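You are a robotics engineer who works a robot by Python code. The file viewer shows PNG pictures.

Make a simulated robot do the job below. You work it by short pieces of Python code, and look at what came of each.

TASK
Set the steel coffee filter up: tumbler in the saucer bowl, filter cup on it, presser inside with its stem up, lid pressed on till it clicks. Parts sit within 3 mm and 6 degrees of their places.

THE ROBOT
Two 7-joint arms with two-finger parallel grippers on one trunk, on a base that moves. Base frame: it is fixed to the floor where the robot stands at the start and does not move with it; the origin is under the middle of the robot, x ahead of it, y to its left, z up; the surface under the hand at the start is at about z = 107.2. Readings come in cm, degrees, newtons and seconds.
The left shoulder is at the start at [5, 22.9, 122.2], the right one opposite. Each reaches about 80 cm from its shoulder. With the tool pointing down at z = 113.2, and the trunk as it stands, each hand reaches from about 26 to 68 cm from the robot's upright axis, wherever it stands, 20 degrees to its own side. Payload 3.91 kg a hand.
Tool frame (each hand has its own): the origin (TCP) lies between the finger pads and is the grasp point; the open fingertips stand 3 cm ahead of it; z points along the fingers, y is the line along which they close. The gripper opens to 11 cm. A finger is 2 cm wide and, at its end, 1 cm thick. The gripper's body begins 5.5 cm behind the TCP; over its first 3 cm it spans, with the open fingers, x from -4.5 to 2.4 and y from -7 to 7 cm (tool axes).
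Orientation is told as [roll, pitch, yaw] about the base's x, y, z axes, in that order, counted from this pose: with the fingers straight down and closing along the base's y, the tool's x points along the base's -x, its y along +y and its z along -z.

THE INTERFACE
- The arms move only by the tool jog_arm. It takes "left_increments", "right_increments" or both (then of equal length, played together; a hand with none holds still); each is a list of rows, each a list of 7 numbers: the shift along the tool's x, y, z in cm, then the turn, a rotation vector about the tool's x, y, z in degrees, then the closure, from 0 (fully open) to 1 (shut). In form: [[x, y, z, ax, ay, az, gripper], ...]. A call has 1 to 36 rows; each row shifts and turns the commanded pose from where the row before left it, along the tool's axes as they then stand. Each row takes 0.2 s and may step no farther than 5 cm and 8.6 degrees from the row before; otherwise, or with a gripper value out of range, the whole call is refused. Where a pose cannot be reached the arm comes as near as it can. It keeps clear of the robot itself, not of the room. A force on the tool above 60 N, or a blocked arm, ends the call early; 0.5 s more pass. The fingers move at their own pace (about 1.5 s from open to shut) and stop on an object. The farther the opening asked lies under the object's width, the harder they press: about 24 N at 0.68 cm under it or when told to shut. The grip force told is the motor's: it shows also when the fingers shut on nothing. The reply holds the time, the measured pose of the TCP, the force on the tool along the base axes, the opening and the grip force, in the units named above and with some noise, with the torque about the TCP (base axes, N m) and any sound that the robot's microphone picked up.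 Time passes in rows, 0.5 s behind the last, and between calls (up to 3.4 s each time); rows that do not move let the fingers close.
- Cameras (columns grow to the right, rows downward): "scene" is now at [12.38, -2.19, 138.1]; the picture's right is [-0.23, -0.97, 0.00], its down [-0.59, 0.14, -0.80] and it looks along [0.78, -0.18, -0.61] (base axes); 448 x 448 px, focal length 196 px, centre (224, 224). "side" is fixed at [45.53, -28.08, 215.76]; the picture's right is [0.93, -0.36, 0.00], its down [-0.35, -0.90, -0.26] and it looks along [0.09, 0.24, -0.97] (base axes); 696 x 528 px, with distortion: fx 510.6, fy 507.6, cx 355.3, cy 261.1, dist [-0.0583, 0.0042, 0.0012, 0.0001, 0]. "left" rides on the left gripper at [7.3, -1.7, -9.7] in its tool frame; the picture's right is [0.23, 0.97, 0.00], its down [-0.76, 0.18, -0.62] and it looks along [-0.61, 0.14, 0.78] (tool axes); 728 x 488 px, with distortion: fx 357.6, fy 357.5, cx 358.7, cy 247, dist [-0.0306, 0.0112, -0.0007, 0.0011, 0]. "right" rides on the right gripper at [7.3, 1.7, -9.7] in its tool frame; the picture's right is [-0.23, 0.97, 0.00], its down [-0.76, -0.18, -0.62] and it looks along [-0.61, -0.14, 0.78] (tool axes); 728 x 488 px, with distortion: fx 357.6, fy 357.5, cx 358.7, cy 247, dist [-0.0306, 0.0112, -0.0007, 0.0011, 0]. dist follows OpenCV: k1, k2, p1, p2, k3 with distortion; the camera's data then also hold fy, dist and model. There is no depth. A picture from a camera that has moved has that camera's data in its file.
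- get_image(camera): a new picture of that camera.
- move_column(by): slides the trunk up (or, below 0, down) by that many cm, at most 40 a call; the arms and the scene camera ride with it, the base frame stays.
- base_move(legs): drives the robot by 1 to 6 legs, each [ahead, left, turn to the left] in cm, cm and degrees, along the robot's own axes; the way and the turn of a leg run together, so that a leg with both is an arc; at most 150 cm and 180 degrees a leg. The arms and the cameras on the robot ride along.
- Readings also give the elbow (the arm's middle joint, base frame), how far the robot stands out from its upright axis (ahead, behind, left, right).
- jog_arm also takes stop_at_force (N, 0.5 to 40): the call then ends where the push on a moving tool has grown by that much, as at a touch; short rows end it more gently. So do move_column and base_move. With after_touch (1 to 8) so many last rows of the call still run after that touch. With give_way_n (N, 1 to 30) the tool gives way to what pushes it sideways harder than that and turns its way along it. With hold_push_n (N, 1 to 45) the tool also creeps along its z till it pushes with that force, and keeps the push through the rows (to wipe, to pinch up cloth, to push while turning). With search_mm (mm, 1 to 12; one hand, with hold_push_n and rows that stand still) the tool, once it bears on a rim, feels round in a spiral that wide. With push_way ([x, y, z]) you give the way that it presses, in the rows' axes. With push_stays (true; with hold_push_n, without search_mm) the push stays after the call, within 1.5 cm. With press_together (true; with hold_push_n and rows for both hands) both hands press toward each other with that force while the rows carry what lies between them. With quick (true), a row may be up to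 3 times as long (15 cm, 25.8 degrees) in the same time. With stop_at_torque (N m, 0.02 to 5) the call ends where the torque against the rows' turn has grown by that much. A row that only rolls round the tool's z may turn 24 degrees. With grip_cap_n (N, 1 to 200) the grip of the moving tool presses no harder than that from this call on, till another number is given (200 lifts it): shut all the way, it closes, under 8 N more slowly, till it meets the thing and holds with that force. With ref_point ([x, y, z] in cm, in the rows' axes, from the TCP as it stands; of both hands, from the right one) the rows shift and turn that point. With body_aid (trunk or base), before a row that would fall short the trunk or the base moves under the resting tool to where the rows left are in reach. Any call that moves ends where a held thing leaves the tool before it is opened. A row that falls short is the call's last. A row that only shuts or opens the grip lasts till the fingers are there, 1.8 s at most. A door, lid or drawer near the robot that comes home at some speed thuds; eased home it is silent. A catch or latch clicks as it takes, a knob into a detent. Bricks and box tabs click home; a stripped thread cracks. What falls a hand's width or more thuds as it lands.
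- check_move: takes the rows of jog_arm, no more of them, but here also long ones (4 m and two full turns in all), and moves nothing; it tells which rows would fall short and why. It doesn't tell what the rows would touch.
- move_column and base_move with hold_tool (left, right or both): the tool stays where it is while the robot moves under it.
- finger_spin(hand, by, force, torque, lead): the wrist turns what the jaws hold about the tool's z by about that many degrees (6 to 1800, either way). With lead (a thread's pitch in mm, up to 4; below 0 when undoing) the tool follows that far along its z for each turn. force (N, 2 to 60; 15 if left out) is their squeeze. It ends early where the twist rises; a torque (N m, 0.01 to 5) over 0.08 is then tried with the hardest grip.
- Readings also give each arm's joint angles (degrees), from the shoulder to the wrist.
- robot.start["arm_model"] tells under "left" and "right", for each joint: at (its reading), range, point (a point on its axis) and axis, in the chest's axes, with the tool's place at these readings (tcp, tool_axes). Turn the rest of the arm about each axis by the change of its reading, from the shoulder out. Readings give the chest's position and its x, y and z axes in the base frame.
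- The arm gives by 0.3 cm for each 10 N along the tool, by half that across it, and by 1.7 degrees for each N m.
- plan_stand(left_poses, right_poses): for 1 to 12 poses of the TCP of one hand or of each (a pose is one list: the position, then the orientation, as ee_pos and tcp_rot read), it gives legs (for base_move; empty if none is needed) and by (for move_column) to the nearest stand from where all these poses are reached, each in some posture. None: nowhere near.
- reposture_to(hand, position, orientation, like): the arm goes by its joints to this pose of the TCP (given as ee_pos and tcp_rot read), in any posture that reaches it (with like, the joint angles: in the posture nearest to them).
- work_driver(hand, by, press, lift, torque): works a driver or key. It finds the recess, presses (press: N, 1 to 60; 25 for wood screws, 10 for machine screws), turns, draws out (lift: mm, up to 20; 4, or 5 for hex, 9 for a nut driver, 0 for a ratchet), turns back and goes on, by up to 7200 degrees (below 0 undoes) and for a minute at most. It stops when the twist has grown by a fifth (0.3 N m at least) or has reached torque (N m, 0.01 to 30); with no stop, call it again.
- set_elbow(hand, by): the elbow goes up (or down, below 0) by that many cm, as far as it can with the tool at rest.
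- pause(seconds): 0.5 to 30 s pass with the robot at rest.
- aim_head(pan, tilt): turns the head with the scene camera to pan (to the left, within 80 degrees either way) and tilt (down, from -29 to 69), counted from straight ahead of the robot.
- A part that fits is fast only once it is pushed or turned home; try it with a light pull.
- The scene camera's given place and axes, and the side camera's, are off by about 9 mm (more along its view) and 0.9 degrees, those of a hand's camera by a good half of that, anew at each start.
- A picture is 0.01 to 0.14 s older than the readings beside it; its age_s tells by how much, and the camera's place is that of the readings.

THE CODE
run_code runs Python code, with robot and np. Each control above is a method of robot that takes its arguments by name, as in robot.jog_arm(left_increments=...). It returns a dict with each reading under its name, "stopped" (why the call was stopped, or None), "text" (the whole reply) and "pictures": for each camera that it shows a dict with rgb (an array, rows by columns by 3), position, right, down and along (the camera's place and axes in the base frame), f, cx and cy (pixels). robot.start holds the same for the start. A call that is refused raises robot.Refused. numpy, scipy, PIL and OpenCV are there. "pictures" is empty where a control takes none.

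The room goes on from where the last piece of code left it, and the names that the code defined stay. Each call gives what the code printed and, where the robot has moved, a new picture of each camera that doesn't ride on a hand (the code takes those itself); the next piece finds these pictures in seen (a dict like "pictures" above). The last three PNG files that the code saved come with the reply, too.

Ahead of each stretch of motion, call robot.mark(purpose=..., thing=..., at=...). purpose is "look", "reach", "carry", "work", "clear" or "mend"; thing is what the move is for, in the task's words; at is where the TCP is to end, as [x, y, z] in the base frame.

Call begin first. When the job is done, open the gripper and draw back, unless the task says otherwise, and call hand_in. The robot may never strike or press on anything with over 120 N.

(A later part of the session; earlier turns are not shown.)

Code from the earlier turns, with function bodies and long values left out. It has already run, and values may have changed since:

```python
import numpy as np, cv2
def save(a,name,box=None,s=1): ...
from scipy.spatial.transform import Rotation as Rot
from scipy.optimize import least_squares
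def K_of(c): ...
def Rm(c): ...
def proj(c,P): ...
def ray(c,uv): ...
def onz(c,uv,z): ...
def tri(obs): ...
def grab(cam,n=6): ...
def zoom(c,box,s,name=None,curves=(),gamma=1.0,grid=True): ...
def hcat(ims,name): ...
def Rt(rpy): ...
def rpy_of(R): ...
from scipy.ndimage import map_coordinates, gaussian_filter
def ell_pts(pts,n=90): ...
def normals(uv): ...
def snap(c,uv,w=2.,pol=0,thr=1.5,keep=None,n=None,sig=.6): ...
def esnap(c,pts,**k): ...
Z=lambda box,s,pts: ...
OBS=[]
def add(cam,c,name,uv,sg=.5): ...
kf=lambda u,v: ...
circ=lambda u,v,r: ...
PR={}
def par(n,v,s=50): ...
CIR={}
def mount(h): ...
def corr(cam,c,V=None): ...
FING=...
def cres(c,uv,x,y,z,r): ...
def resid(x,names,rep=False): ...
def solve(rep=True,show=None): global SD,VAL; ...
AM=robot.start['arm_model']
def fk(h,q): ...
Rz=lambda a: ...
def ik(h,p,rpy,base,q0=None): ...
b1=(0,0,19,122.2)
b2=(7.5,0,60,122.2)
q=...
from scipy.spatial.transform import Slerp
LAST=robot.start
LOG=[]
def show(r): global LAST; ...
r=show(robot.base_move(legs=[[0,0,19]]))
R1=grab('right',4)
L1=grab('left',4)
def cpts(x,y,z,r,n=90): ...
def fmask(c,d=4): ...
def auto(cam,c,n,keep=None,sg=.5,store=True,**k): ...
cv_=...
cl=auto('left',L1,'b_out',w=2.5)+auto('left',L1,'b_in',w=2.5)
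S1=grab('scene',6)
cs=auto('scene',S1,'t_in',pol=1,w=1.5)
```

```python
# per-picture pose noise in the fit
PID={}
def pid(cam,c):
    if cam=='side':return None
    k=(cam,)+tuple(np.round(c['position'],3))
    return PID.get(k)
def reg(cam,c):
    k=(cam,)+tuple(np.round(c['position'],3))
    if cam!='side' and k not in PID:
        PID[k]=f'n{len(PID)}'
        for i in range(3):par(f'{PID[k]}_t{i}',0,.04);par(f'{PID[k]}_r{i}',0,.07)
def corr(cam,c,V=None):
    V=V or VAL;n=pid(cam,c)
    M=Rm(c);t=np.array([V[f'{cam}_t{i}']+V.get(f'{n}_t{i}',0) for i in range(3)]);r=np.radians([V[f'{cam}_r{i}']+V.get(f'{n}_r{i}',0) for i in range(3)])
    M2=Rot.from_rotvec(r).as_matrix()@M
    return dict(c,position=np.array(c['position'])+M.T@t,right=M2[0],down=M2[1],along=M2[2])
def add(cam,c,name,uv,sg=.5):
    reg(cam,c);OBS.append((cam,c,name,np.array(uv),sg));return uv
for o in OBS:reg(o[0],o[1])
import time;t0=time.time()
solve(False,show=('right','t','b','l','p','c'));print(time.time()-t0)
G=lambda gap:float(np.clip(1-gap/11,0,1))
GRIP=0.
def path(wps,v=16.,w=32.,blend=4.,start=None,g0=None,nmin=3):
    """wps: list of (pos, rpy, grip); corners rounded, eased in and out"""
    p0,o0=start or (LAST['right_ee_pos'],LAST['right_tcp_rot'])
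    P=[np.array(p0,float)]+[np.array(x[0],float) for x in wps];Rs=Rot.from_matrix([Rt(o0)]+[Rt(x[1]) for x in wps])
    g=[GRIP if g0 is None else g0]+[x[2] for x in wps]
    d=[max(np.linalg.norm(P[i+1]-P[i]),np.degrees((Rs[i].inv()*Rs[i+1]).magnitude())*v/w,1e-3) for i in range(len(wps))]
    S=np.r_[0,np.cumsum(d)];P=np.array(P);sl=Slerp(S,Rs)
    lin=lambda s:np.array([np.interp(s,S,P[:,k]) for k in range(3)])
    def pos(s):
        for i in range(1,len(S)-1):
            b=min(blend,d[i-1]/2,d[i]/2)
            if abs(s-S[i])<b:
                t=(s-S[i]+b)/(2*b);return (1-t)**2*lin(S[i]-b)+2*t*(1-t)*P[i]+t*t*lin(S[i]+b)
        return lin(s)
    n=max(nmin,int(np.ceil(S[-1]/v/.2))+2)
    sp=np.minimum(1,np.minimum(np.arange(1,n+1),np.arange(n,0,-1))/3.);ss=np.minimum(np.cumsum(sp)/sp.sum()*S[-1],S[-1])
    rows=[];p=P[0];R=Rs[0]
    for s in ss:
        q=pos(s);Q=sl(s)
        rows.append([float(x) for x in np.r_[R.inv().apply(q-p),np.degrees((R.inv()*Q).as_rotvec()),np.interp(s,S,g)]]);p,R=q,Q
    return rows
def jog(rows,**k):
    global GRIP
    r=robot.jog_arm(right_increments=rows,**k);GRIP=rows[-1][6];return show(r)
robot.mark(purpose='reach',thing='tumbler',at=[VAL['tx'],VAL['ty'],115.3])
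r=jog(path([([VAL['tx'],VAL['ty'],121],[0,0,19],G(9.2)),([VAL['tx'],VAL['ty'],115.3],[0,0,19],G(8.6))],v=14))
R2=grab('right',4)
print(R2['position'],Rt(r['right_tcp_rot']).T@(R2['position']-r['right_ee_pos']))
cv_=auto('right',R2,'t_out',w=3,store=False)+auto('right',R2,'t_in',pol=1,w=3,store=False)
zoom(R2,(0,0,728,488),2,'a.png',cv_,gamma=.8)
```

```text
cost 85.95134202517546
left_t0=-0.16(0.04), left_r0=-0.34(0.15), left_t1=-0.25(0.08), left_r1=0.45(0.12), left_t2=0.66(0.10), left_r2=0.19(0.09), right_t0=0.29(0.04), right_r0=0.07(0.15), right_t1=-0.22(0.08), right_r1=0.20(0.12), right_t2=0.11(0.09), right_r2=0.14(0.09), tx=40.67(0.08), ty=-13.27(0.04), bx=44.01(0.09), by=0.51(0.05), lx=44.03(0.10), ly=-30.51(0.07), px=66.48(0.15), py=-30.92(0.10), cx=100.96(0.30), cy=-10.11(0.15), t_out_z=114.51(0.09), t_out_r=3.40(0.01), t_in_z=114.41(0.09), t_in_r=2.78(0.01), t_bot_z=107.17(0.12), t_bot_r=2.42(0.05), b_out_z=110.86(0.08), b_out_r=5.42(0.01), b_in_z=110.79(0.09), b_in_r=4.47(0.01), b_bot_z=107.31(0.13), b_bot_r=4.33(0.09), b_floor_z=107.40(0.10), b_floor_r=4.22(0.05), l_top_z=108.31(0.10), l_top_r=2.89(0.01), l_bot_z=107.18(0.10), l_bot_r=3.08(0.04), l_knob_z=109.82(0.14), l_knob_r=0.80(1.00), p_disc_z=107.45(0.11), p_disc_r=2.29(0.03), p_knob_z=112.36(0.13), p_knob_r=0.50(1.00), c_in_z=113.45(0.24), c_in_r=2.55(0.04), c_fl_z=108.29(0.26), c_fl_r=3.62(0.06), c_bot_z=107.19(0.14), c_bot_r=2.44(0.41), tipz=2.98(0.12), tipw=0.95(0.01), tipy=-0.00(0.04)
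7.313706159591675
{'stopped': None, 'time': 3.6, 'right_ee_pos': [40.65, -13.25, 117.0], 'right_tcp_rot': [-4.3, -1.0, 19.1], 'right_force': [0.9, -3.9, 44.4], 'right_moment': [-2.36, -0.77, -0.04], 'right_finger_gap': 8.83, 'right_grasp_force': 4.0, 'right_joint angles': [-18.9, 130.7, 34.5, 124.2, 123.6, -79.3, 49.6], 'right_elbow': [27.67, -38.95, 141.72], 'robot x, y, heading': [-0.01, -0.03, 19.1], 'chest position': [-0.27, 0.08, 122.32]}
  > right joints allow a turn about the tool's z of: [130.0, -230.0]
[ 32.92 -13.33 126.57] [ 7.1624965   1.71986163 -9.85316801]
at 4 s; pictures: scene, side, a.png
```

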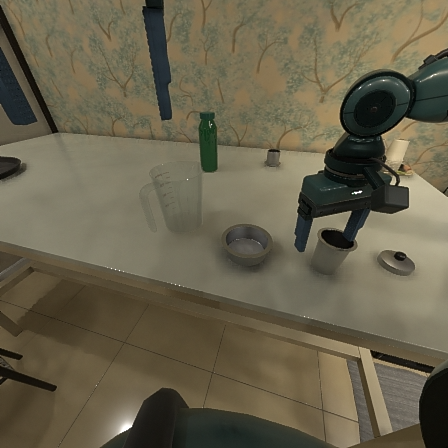

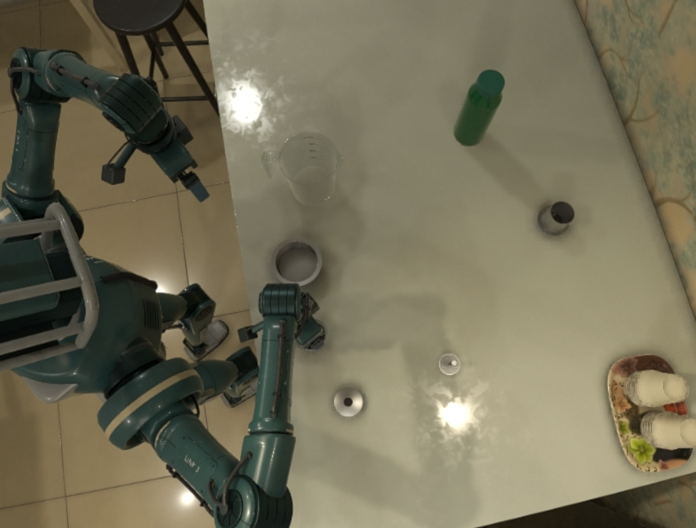

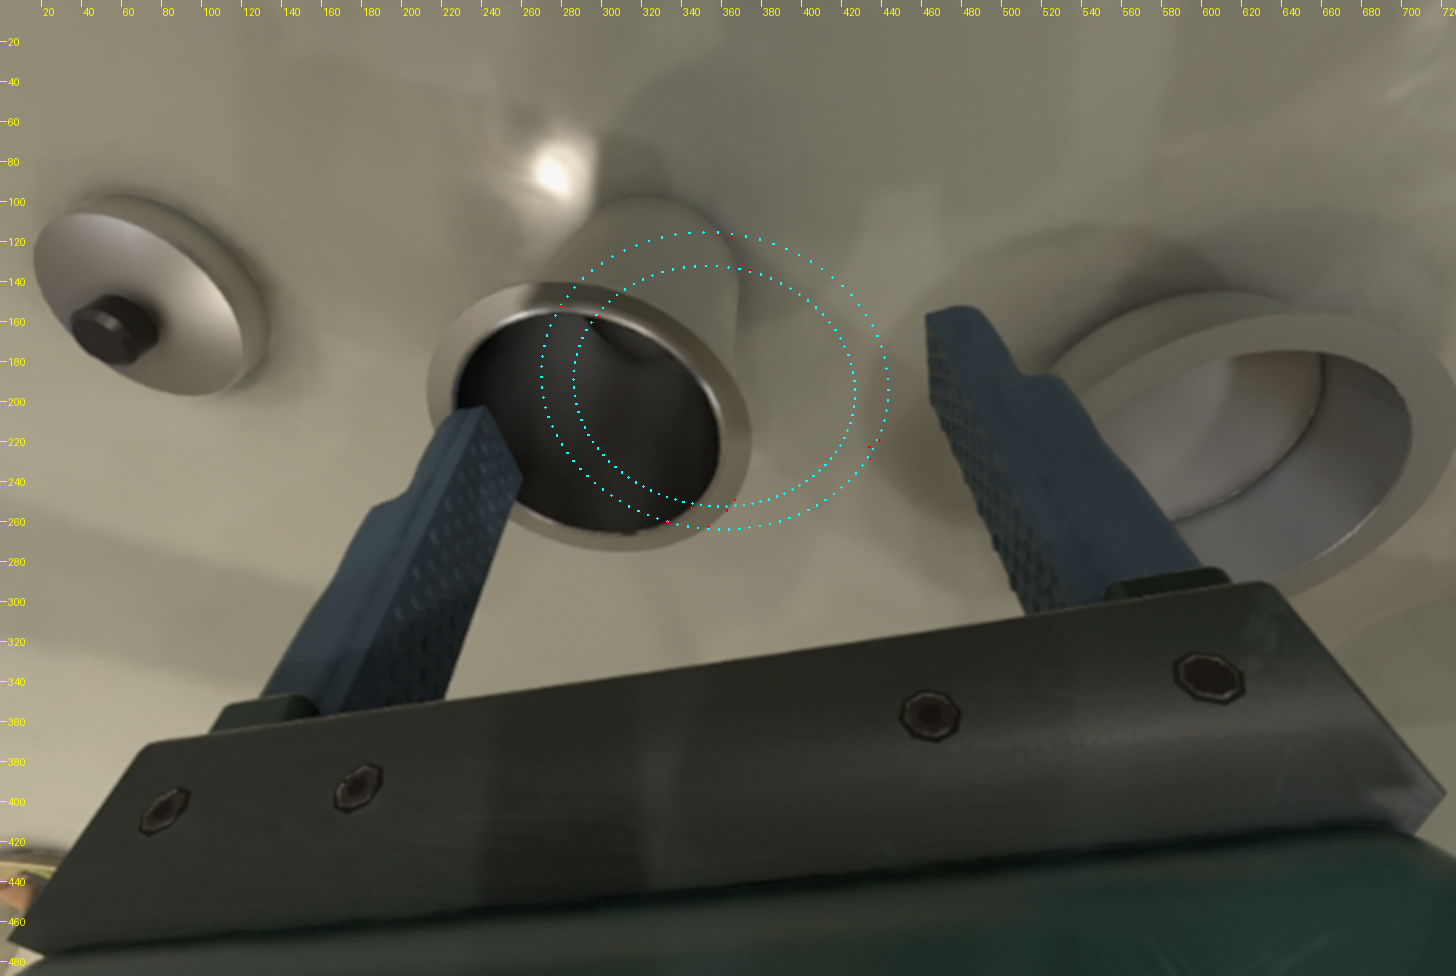

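```python
robot.mark(purpose='mend',thing='tumbler',at=[40.7,-13.3,119.0])
r=jog([[0,0,-1.0,0,0,0,GRIP],[0,0,-1.5,0,0,0,GRIP],[0,0,-1.2,0,0,0,GRIP]])
R3=grab('right',4)
print(R3['position'],Rt(r['right_tcp_rot']).T@(R3['position']-r['right_ee_pos']))
cv_=[(proj(corr('right',R3),cpts(*CIR[n](VAL,R3))),'cyan') for n in ('t_out','t_bot','b_out','b_in','l_top')]
zoom(R3,(0,0,728,488),2,'a.png',cv_,gamma=.8)
```

```text
{'stopped': None, 'time': 4.7, 'right_ee_pos': [40.55, -13.2, 118.93], 'right_tcp_rot': [-0.2, 0.1, 19.2], 'right_force': [-0.8, 0.1, 0.4], 'right_moment': [0.03, 0.0, -0.01], 'right_finger_gap': 8.66, 'right_grasp_force': 0.0, 'right_joint angles': [-16.9, 128.5, 35.6, 121.8, 128.1, -81.8, 46.7], 'right_elbow': [26.9, -40.02, 140.87], 'robot x, y, heading': [-0.01, -0.02, 19.1], 'chest position': [0.11, 0.04, 122.16]}
  > right joints allow a turn about the tool's z of: [140.0, -230.0]
[ 33.31 -14.07 128.65] [ 7.14035265  1.5254919  -9.71293666]
at 5 s; pictures: scene, side, a.png
```

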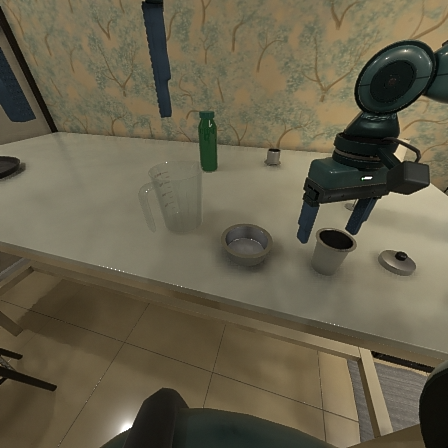

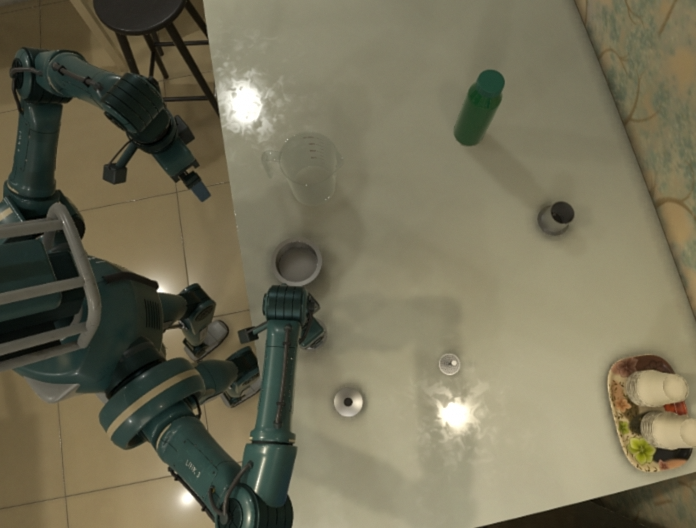

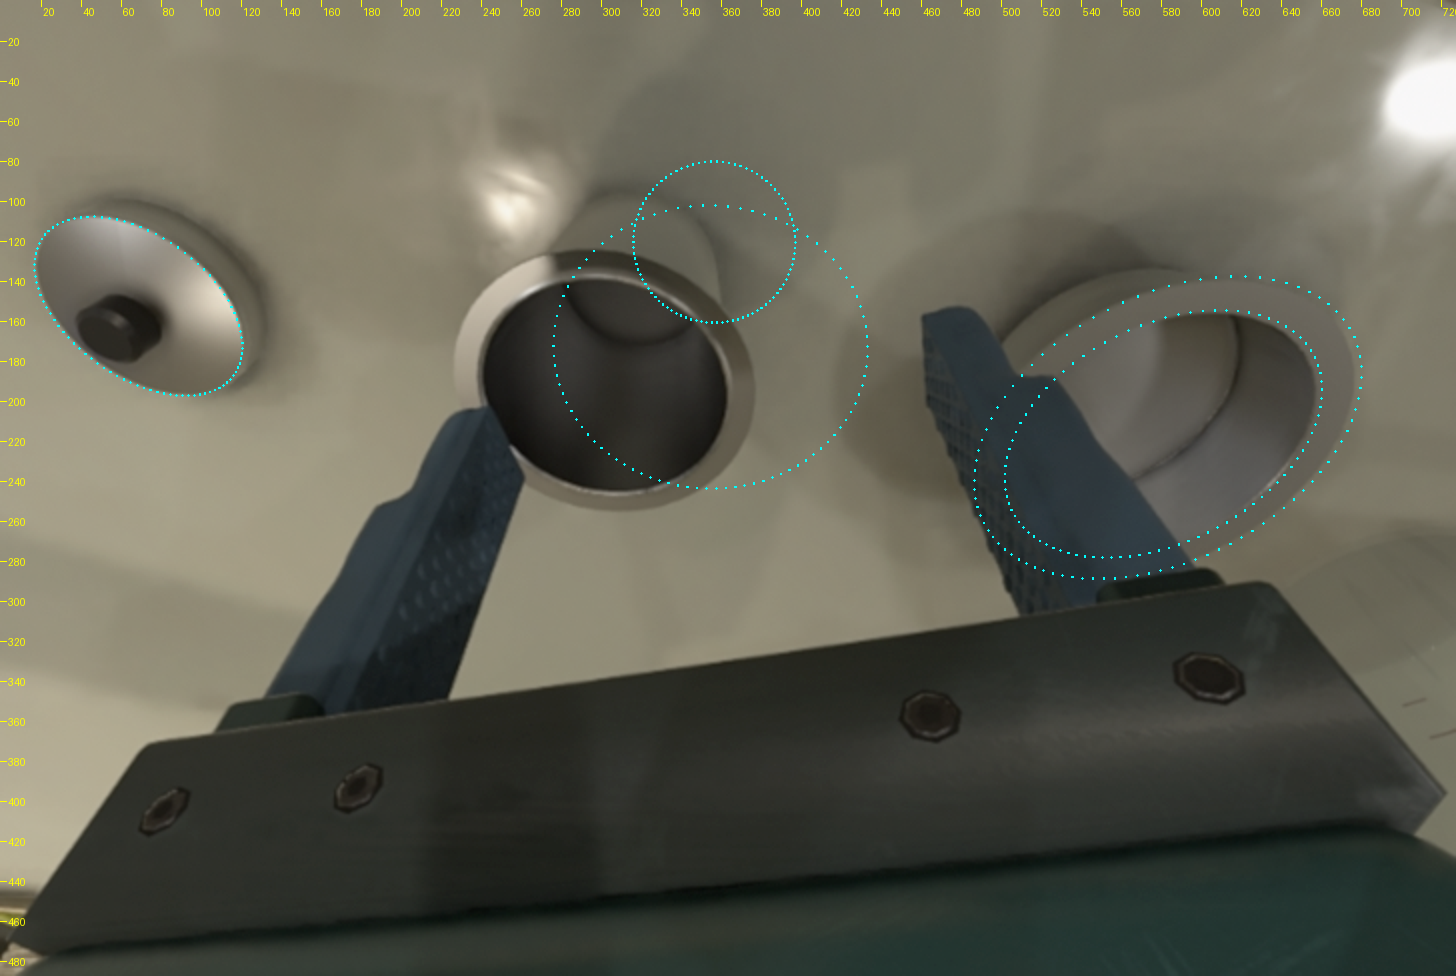

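```python
def newplace(tag,src,x,y,names,dz=None):
    par(tag+'x',x);par(tag+'y',y);VAL[tag+'x']=x;VAL[tag+'y']=y
    if dz is not None: par(tag+'dz',*dz);VAL[tag+'dz']=dz[0]
    for n in names:
        CIR[f'{tag}_{n}']=(lambda V,c,n=n:(V[tag+'x'],V[tag+'y'],V[f'{src}_{n}_z']+V.get(tag+'dz',0),V[f'{src}_{n}_r']))
def fitxy(c,uv,z,r,x0):
    s=least_squares(lambda p:cres(c,uv,p[0],p[1],z,r),x0,loss='soft_l1');return s.x
uv=np.array(Z((0,0),2,[(590,250),(700,290),(755,395),(710,480),(620,510),(455,370),(500,280)]))
xy=fitxy(corr('right',R3),uv,VAL['t_out_z'],VAL['t_out_r'],[42,-15]);print(xy)
newplace('t2','t',*xy,['out','in','bot'])
cv_=auto('right',R3,'t2_out',w=2.5)+auto('right',R3,'t2_in',pol=1,w=3,sg=1.2)+auto('right',R3,'b_out',w=4.5,keep=lambda u,v:v<270,thr=1,sg=.7)+auto('right',R3,'b_in',w=4.5,keep=lambda u,v:v<270,sg=1)+auto('right',R3,'l_top',w=2,sg=.8)
S3=grab('scene',4);auto('scene',S3,'t2_in',pol=1,w=1.5)
FING.append(('right',8.66,[(1,-1,(243.2,202)),(-1,-1,(262,238)),(1,1,(460.4,156.7)),(-1,1,(461.7,198.7))]))
solve(True,show=('right','t','b','l'))
zoom(R3,(0,80,728,320),2.4,'a.png',cv_,gamma=.8)
```

```text
[ 41.76267264 -15.54866261]
left t_out 73 rms 0.23 | left t_in 90 rms 0.60 | left b_out 88 rms 0.25 | left b_in 86 rms 0.53 | right t_out 48 rms 0.31 | right b_out 61 rms 0.41 | right b_in 66 rms 0.63 | side t_in 90 rms 0.28 | side b_in 80 rms 0.28 | side b_out 58 rms 0.17 | scene t_in 89 rms 0.24 | scene b_out 47 rms 0.21 | right l_top 75 rms 0.32 | right l_bot 30 rms 0.22 | left l_top 9 rms 1.01 | left l_bot 6 rms 0.27 | side l_top 75 rms 0.32 | side p_disc 87 rms 0.13 | side c_in 90 rms 0.08 | scene t_bot 5 rms 0.36 | left t_bot 4 rms 0.87 | right t_bot 4 rms 1.20 | right b_bot 5 rms 0.52 | left b_floor 6 rms 0.48 | right b_floor 6 rms 0.52 | side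 c_fl 7 rms 0.21 | scene c_bot 5 rms 0.07 | right t_out 82 rms 0.44 | right t_in 87 rms 0.32 | right b_out 68 rms 0.34 | right b_in 68 rms 0.70 | right l_top 85 rms 0.39 | left b_out 87 rms 0.21 | left b_in 89 rms 0.26 | scene t_in 90 rms 0.23 | right t2_out 77 rms 0.21 | right t2_in 80 rms 0.95 | right b_out 57 rms 1.29 | right b_in 45 rms 0.56 | right l_top 87 rms 0.34 | scene t2_in 85 rms 0.20 | side l_knob [0.2 0.1] | scene l_knob [0.1 0.1] | right l_knob [-0.   0.1] | side p_knob [-0.   0.1] | scene p_knob [0.1 0.3] | left p_knob [0.2 0.6] | scene p_disc [-0.1 -0.3] | left p_disc [ 0.1 -0.6] | scene c_in [-0.  -0.1] | side c_fl [-0.3  0.2] | scene c_fl [0.  0.1] | 
fing left [-0.1 -0.3  0.1 -0.1  0.3  0.3 -0.3 -0.5]

fing right [-0.7 -0.4 -0.5 -0.   0.1 -0.   0.3 -0.1]

fing right [ 1.  -0.1  0.2 -0.2 -0.8  0.2  0.6  0.8]
cost 109.04493044774445
left_t0=-0.16(0.03), left_r0=-0.21(0.13), left_t1=-0.24(0.07), left_r1=0.43(0.11), left_t2=0.57(0.09), left_r2=0.18(0.08), right_t0=0.33(0.03), right_r0=0.19(0.13), right_t1=-0.20(0.07), right_r1=0.27(0.11), right_t2=0.02(0.08), right_r2=0.17(0.08), tx=40.72(0.07), ty=-13.29(0.03), bx=44.11(0.08), by=0.51(0.04), lx=44.12(0.09), ly=-30.61(0.06), t_out_z=114.51(0.08), t_out_r=3.40(0.01), t_in_z=114.44(0.09), t_in_r=2.78(0.01), t_bot_z=107.17(0.12), t_bot_r=2.42(0.05), b_out_z=110.85(0.08), b_out_r=5.43(0.01), b_in_z=110.77(0.08), b_in_r=4.49(0.01), b_bot_z=107.30(0.13), b_bot_r=4.35(0.09), b_floor_z=107.37(0.10), b_floor_r=4.24(0.05), l_top_z=108.27(0.09), l_top_r=2.91(0.01), l_bot_z=107.14(0.10), l_bot_r=3.09(0.04), l_knob_z=109.80(0.13), l_knob_r=0.80(1.00), tipz=2.92(0.11), tipw=0.95(0.01), tipy=0.02(0.03), t2x=41.75(0.07), t2y=-15.52(0.04)
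at 5 s; pictures: a.png
```

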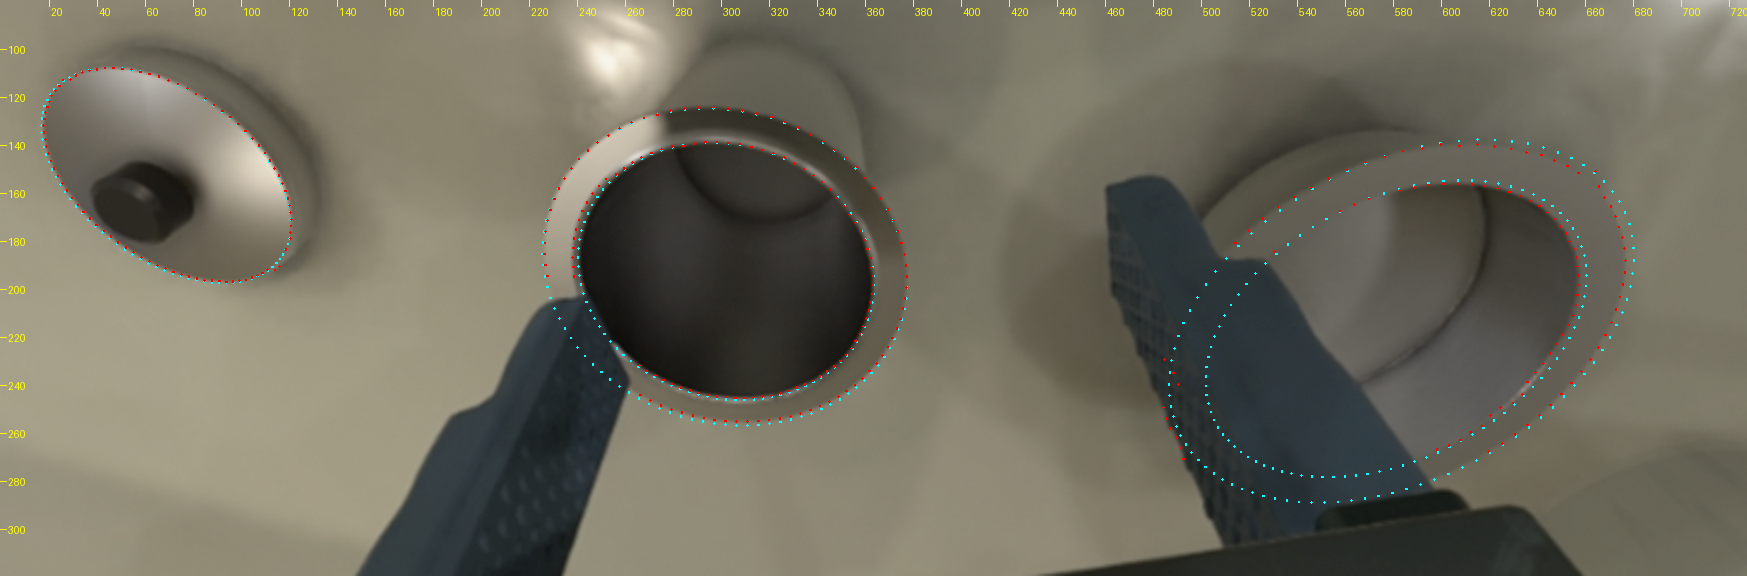

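```python
OBS[:]=[(a,b,n,(uv[uv[:,0]>500] if (b is R3 and n=='b_out') else uv),s) for a,b,n,uv,s in OBS]
CMD=([40.64,-13.24,119.0],[0,0,19.05])
def go(wps,v=16,w=32,blend=4,extra=(),**k):
    global CMD
    r=jog(path(wps,v=v,w=w,blend=blend,start=CMD)+list(extra),**k)
    CMD=(list(wps[-1][0]),list(wps[-1][1])) if r['stopped'] is None else (r['right_ee_pos'],r['right_tcp_rot'])
    return r
def tcp_from(c):
    m=mount('right');R=Rm(c).T@Rm(m);return (np.array(c['position'])-R@m['position']).round(2),rpy_of(R).round(2)
x,y=VAL['t2x'],VAL['t2y']
robot.mark(purpose='reach',thing='tumbler',at=[x,y,115.3])
r=go([([x,y,118.6],[0,0,19],G(9.4)),([x,y,115.3],[0,0,19],G(9.4))],v=6,blend=1,stop_at_force=4)
R4=grab('right',4);print(tcp_from(R4))
cv_=auto('right',R4,'t2_out',w=3,store=False)+auto('right',R4,'t2_in',pol=1,w=3,store=False)
zoom(R4,(0,0,728,488),2,'a.png',cv_,gamma=.8)
```

```text
{'stopped': None, 'time': 7.3, 'right_ee_pos': [41.87, -15.48, 115.27], 'right_tcp_rot': [-0.1, 0.2, 19.2], 'right_force': [0.0, -0.1, -0.7], 'right_moment': [-0.04, 0.01, 0.0], 'right_finger_gap': 9.37, 'right_grasp_force': 0.0, 'right_joint angles': [-18.9, 122.9, 31.5, 123.8, 120.8, -80.3, 45.5], 'right_elbow': [27.64, -41.59, 138.51], 'robot x, y, heading': [-0.01, -0.03, 19.1], 'chest position': [0.11, 0.03, 122.16]}
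  > right joints allow a turn about the tool's z of: [140.0, -220.0]
(array([ 41.9 , -15.44, 115.3 ]), array([-0.08,  0.17, 19.25]))
at 7 s; pictures: scene, side, a.png
```

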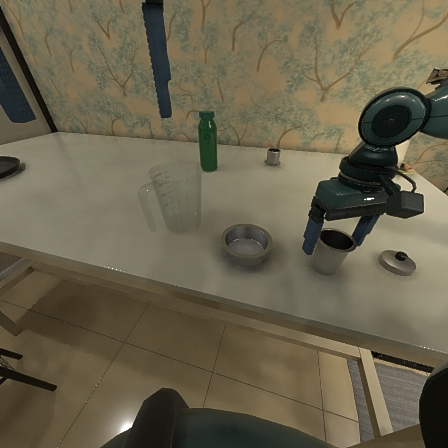

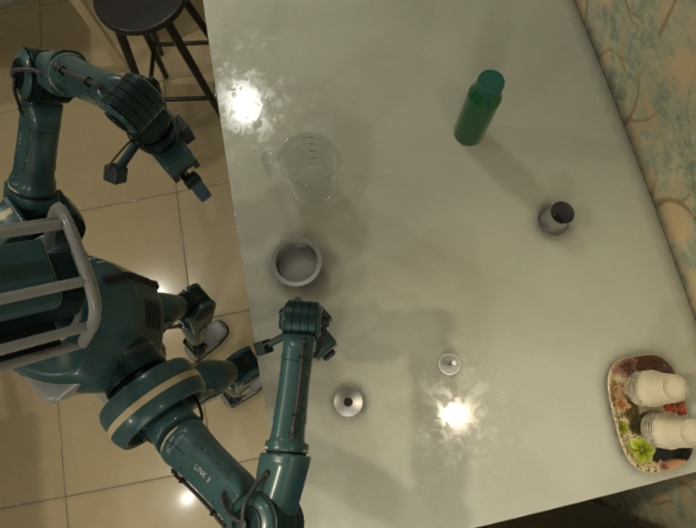

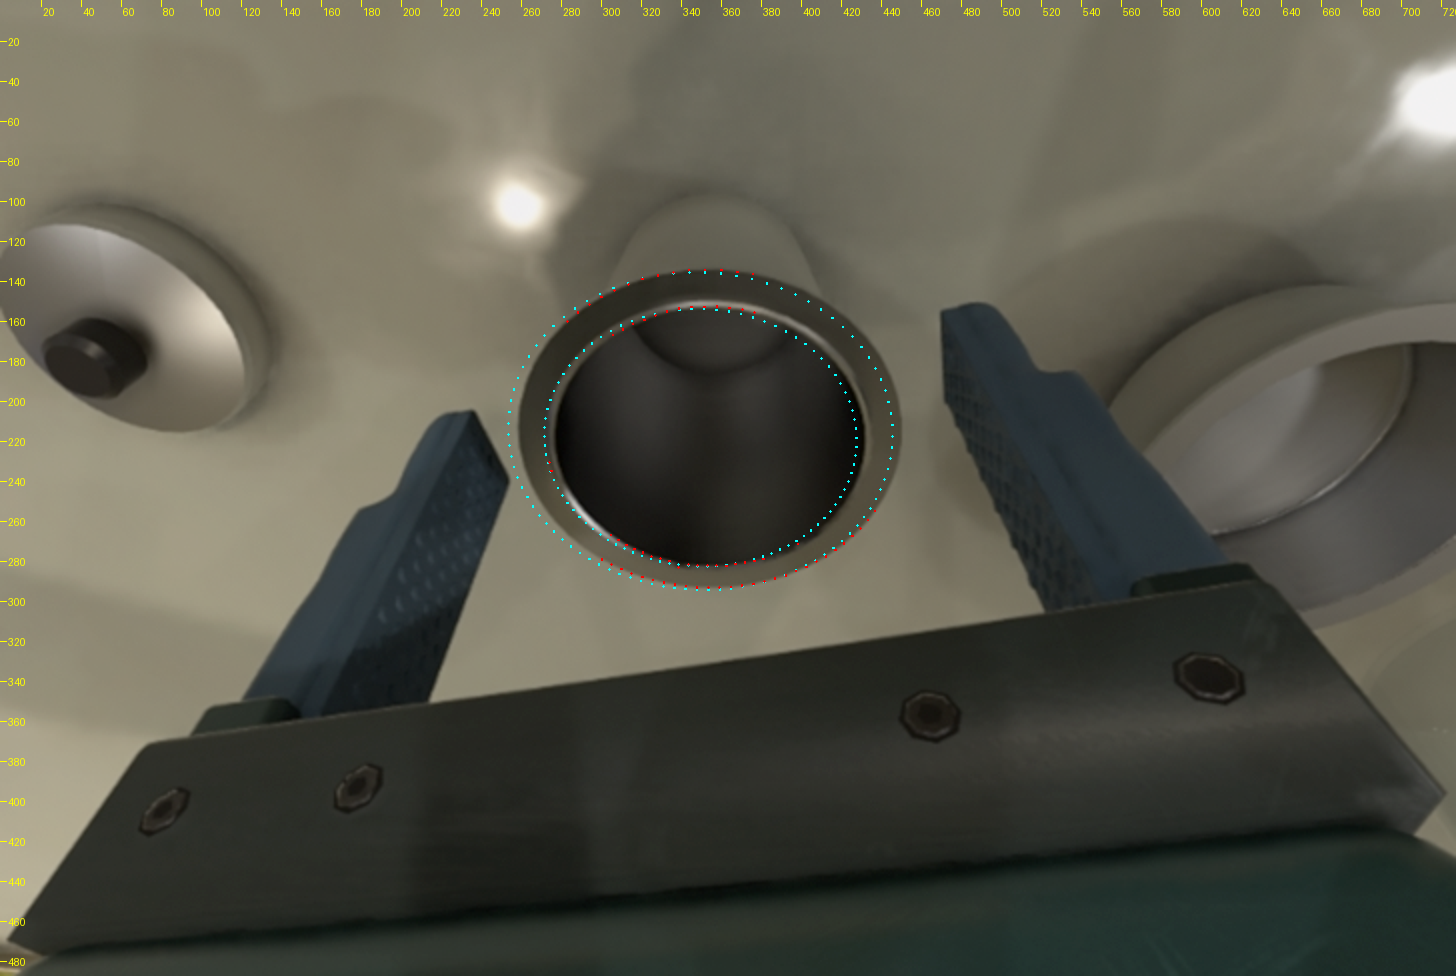

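```python
for n in PR:
    if n[0]=='n' and '_t' in n: PR[n][2]=.08
    if n[0]=='n' and '_r' in n: PR[n][2]=.08
def reg(cam,c):
    k=(cam,)+tuple(np.round(c['position'],3))
    if cam!='side' and k not in PID:
        PID[k]=f'n{len(PID)}'
        for i in range(3):par(f'{PID[k]}_t{i}',0,.08);par(f'{PID[k]}_r{i}',0,.08)
def relcam(c,rpy):
    "camera relative to the TCP, base-parallel axes"
    m=corr('right',mount('right'));R=Rt(rpy);M=Rm(m)@R.T
    return dict(c,position=R@m['position'],right=M[0],down=M[1],along=M[2])
def track(c,x,y,z,r,free='xy',ws=(6,2.5),keep=None,**k):
    p=dict(x=x,y=y,z=z,r=r);m=fmask(c,5);H,W=m.shape
    kk=lambda u,v: 0<=u<W-1 and 0<=v<H-1 and not m[int(v+.5),int(u+.5)] and (keep is None or keep(u,v))
    for w in ws:
        e=snap(c,proj(c,cpts(**p)),w=w,keep=kk,**k)
        s=least_squares(lambda a:cres(c,e,**dict(p,**dict(zip(free,a)))),[p[f] for f in free],loss='cauchy',f_scale=.7)
        p.update(zip(free,s.x))
    print({a:round(float(b),3) for a,b in p.items()},len(e),'med %.2f'%np.median(abs(s.fun)))
    return p,[(proj(c,cpts(**p)),'cyan'),(e,'red')]
p,cv_=track(relcam(R4,[0,0,0]),0,0,-.8,3.4,'xyz')
add('right',R4,'t2_out',cv_[1][0])
r=jog([[0,0,0,0,0,0,1.0]],grip_cap_n=14)
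R5=grab('right',4);print(tcp_from(R5))
p,cv_=track(relcam(R5,[0,0,0]),0,0,-.8,3.4,'xyz')
zoom(R5,(150,60,550,360),3.5,'a.png',cv_,gamma=.8)
```

```text
{'x': -0.153, 'y': 0.146, 'z': -0.826, 'r': 3.4} 90 med 0.12
{'stopped': None, 'time': 8.9, 'right_ee_pos': [41.86, -15.48, 115.27], 'right_tcp_rot': [0.0, 0.1, 18.8], 'right_force': [0.3, 0.2, 0.4], 'right_moment': [-0.04, 0.05, -0.02], 'right_finger_gap': 6.69, 'right_grasp_force': 14.3, 'right_joint angles': [-18.8, 122.9, 31.4, 123.8, 120.9, -80.3, 45.9], 'right_elbow': [27.48, -41.66, 138.51], 'robot x, y, heading': [-0.01, -0.03, 19.1], 'chest position': [0.11, 0.03, 122.16]}
  > left_mean force: [-0.04, -0.02, -0.05]
  > right_mean force: [0.09, -0.12, 0.03]
  > right joints allow a turn about the tool's z of: [140.0, -220.0]
(array([ 41.91, -15.46, 115.21]), array([-0.06,  0.08, 18.86]))
{'x': -0.146, 'y': -0.005, 'z': -0.787, 'r': 3.4} 71 med 0.11
at 9 s; pictures: scene, side, a.png
```

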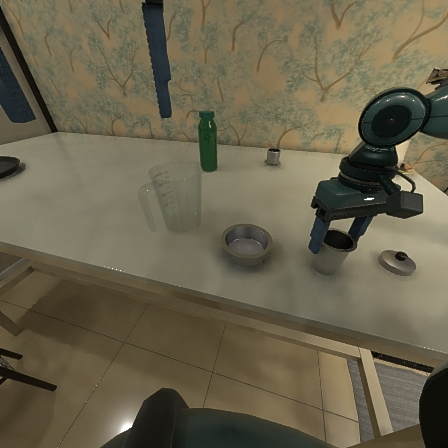

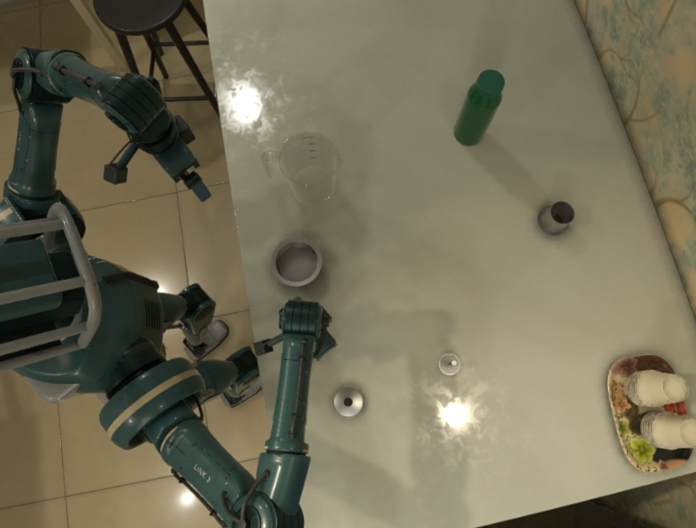

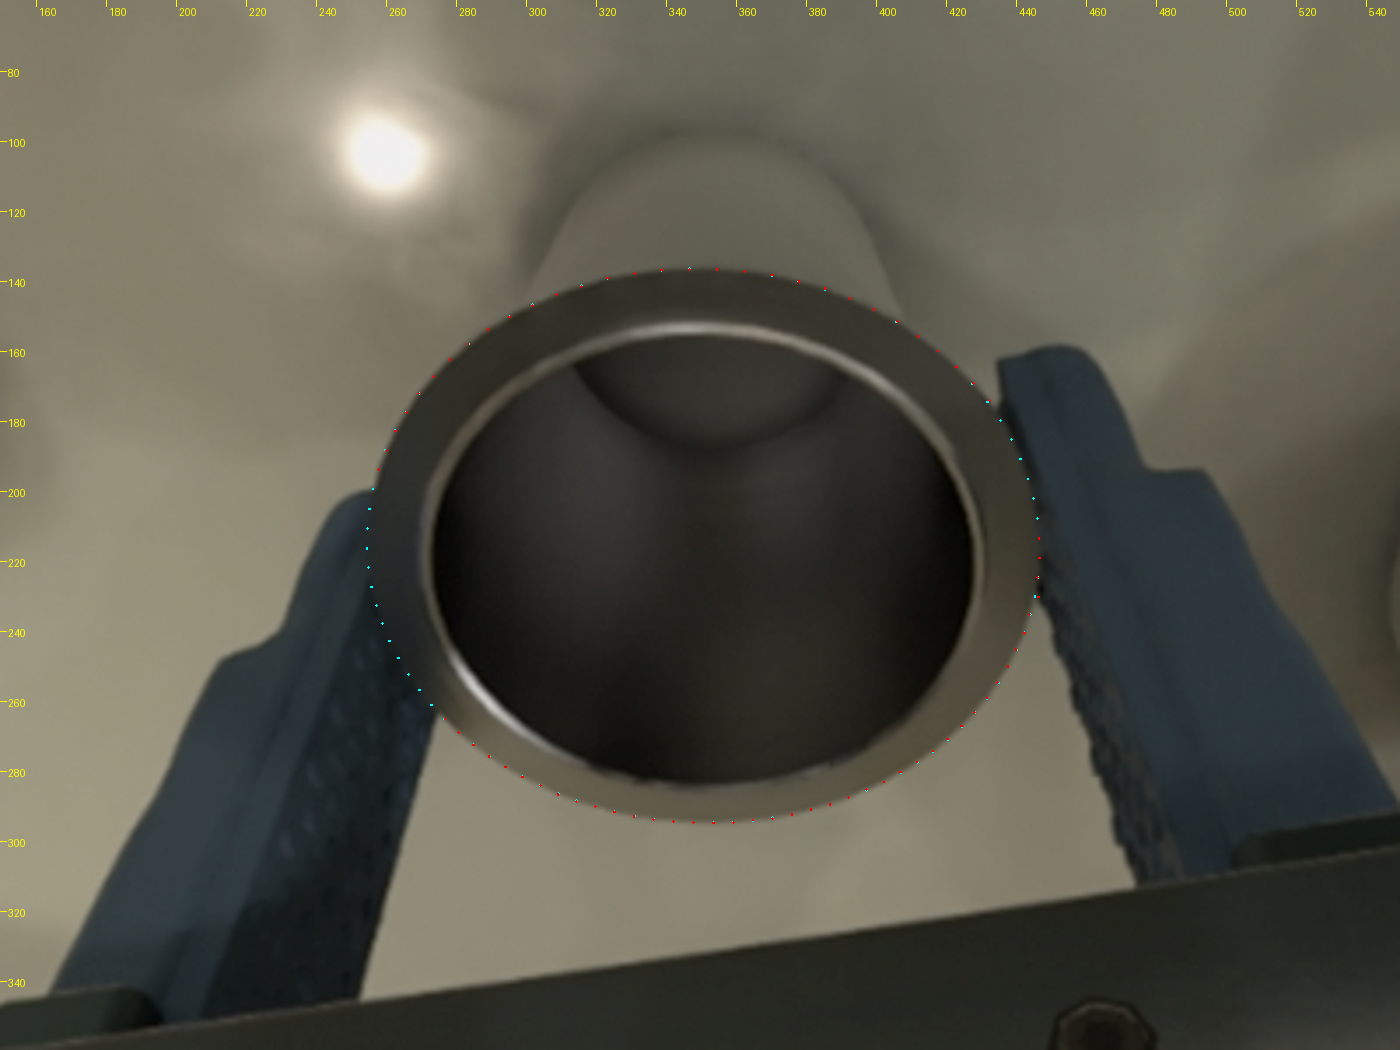

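```python
CMD=([41.87,-15.47,115.27],[0,0.1,19.0])
off=Rz(19)@np.array([-.146,0,0]);x,y=VAL['bx']-off[0],VAL['by']-off[1]
robot.mark(purpose='carry',thing='tumbler',at=[x,y,115.5])
wps=[([41.87,-15.47,121.2],[0,0,19],1),([x,y,121.2],[0,0,19],1),([x,y,119.5],[0,0,19],1)]
print(robot.check_move(right_increments=path(wps,start=CMD))['text'])
r=go(wps,v=14,blend=3)
R6=grab('right',4);print(tcp_from(R6));L6=grab('left',4)
o=r['right_tcp_rot'];c=relcam(R6,o);tp=np.array(r['right_ee_pos'])
pt,c1=track(c,off[0],off[1],-.79,3.4,'xyz')
c2=[(proj(c,cpts(*CIR[n](VAL,R6))-tp),'yellow') for n in ('b_out','b_in')]+[(proj(c,cpts(pt['x'],pt['y'],pt['z']-7.3,2.42)),'lime')]
zoom(R6,(150,0,550,320),3.5,'a.png',c1+c2,gamma=.8)
zoom(L6,(0,0,300,220),4,'b.png',gamma=.8)
```

```text
every row is in reach
{'stopped': None, 'time': 11.5, 'right_ee_pos': [44.17, 0.58, 119.63], 'right_tcp_rot': [0.0, 0.1, 18.8], 'right_force': [-0.5, 0.4, -0.2], 'right_moment': [0.01, -0.01, -0.01], 'right_finger_gap': 6.69, 'right_grasp_force': 13.7, 'right_joint angles': [-45.0, 146.5, 62.5, 102.4, 125.8, -83.9, 58.2], 'right_elbow': [35.75, -27.89, 140.49], 'robot x, y, heading': [-0.01, -0.03, 19.1], 'chest position': [0.04, 0.02, 122.24]}
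  > right joints allow a turn about the tool's z of: [110.0, -240.0]
(array([ 44.35,   0.5 , 119.58]), array([1.000e-02, 1.000e-02, 1.873e+01]))
{'x': -0.13, 'y': -0.054, 'z': -0.798, 'r': 3.4} 66 med 0.10
at 12 s; pictures: scene, side, a.png, b.png
```

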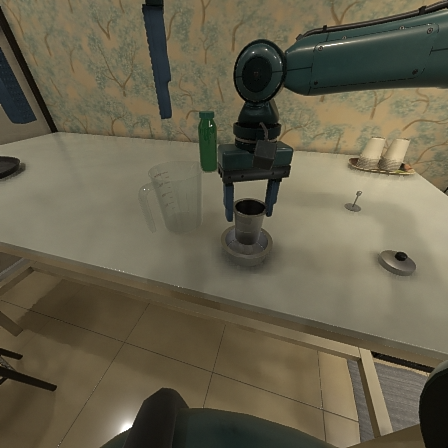

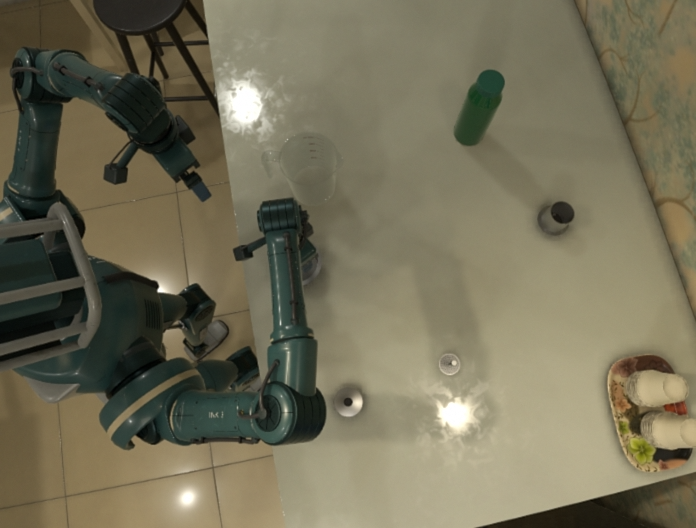

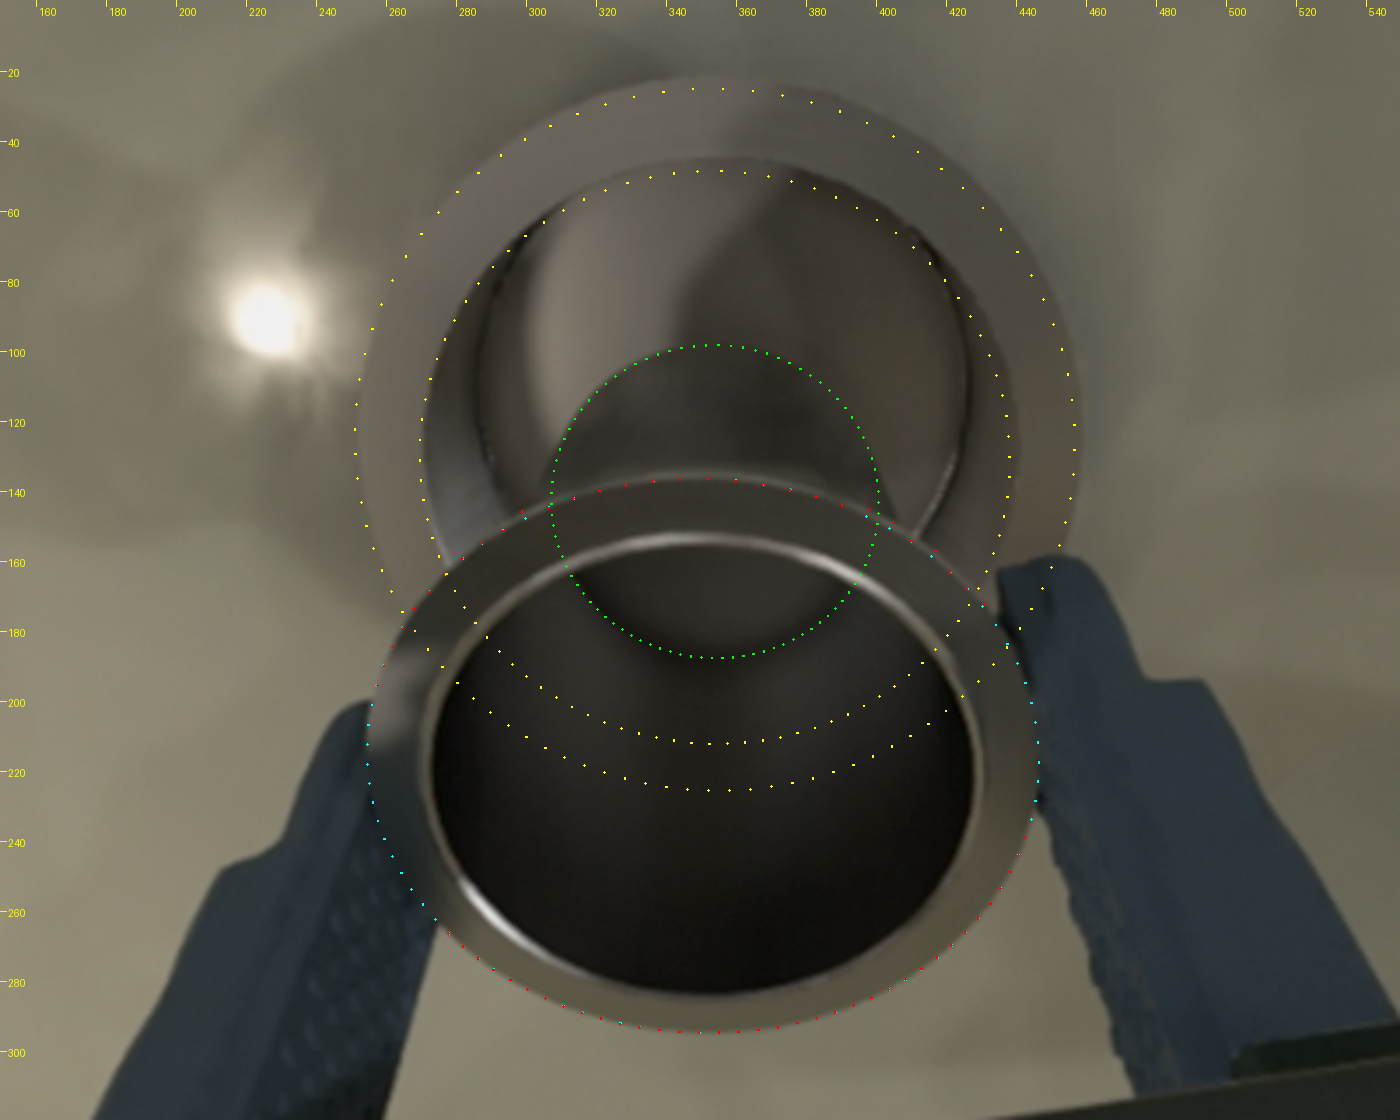

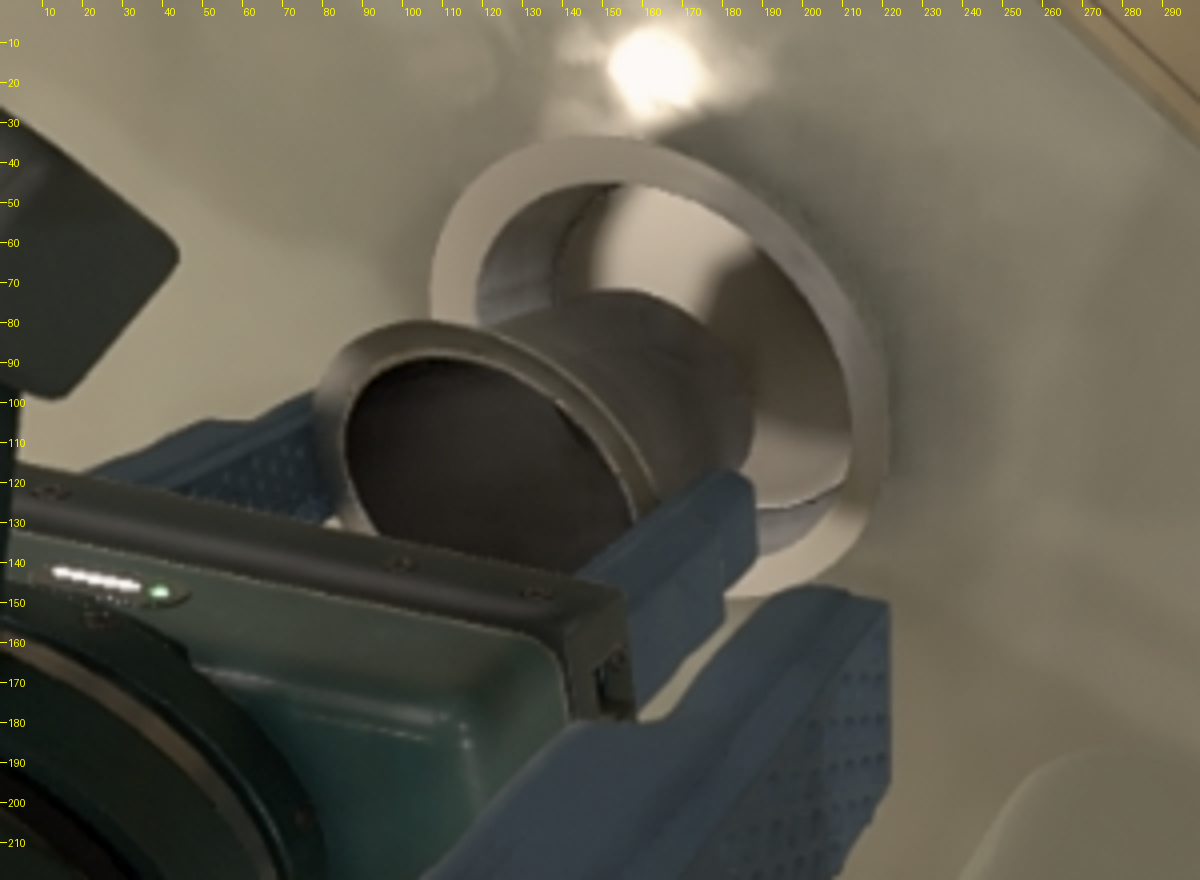

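```python
c=relcam(R6,[0,0.05,18.8])
pb,c1=track(c,-.2,0,110.85-119.55,5.43,'xy',keep=lambda u,v:v<160,thr=.8)
pb2,_=track(c,-.2,0,110.85-119.55,5.43,'xyz',keep=lambda u,v:v<160,thr=.8)
pb3,c2=track(c,-.2,0,110.77-119.55,4.49,'xy',keep=lambda u,v:v<150,thr=.8,ws=(3,2))
cL=corr('left',L1);cL['rgb']=L6['rgb']
_,c3=track(cL,44.1,.5,110.85,5.43,'xy',keep=lambda u,v:v<75 or(u>195 and v<135),ws=(2,2))
_,c4=track(cL,44.1,.5,118.75,3.4,'xy',keep=lambda u,v:v<122,ws=(2,1.5))
_,c5=track(cL,44.1,.5,118.68,2.78,'xy',keep=lambda u,v:v<128,ws=(2,1.5),pol=1)
S6=grab('scene',6);cS=corr('scene',S6)
_,c6=track(cS,44.1,.5,118.68,2.78,'xy',ws=(1.5,1),pol=1)
_,c7=track(cS,44.1,.5,110.85,5.43,'xy',ws=(1.5,1),keep=lambda u,v:u<232 or u>264)
hcat([zoom(R6,(230,0,480,200),3.5,None,c1+c2,gamma=.8),zoom(L6,(70,20,230,160),5,None,c3+c4+c5,gamma=.8)],'a.png')
zoom(S6,(205,185,295,275),9,'b.png',c6+c7)
```

```text
{'x': -0.207, 'y': 0.013, 'z': -8.7, 'r': 5.43} 49 med 0.20
{'x': -0.206, 'y': 0.012, 'z': -8.721, 'r': 5.43} 49 med 0.12
{'x': -0.238, 'y': 0.018, 'z': -8.78, 'r': 4.49} 48 med 0.22
{'x': 44.107, 'y': 0.504, 'z': 110.85, 'r': 5.43} 51 med 0.10
{'x': 44.176, 'y': 0.417, 'z': 118.75, 'r': 3.4} 32 med 0.18
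{'x': 44.211, 'y': 0.401, 'z': 118.68, 'r': 2.78} 47 med 0.08
{'x': 44.309, 'y': 0.485, 'z': 118.68, 'r': 2.78} 64 med 0.20
{'x': 44.041, 'y': 0.549, 'z': 110.85, 'r': 5.43} 48 med 0.14
at 12 s; pictures: a.png, b.png
```

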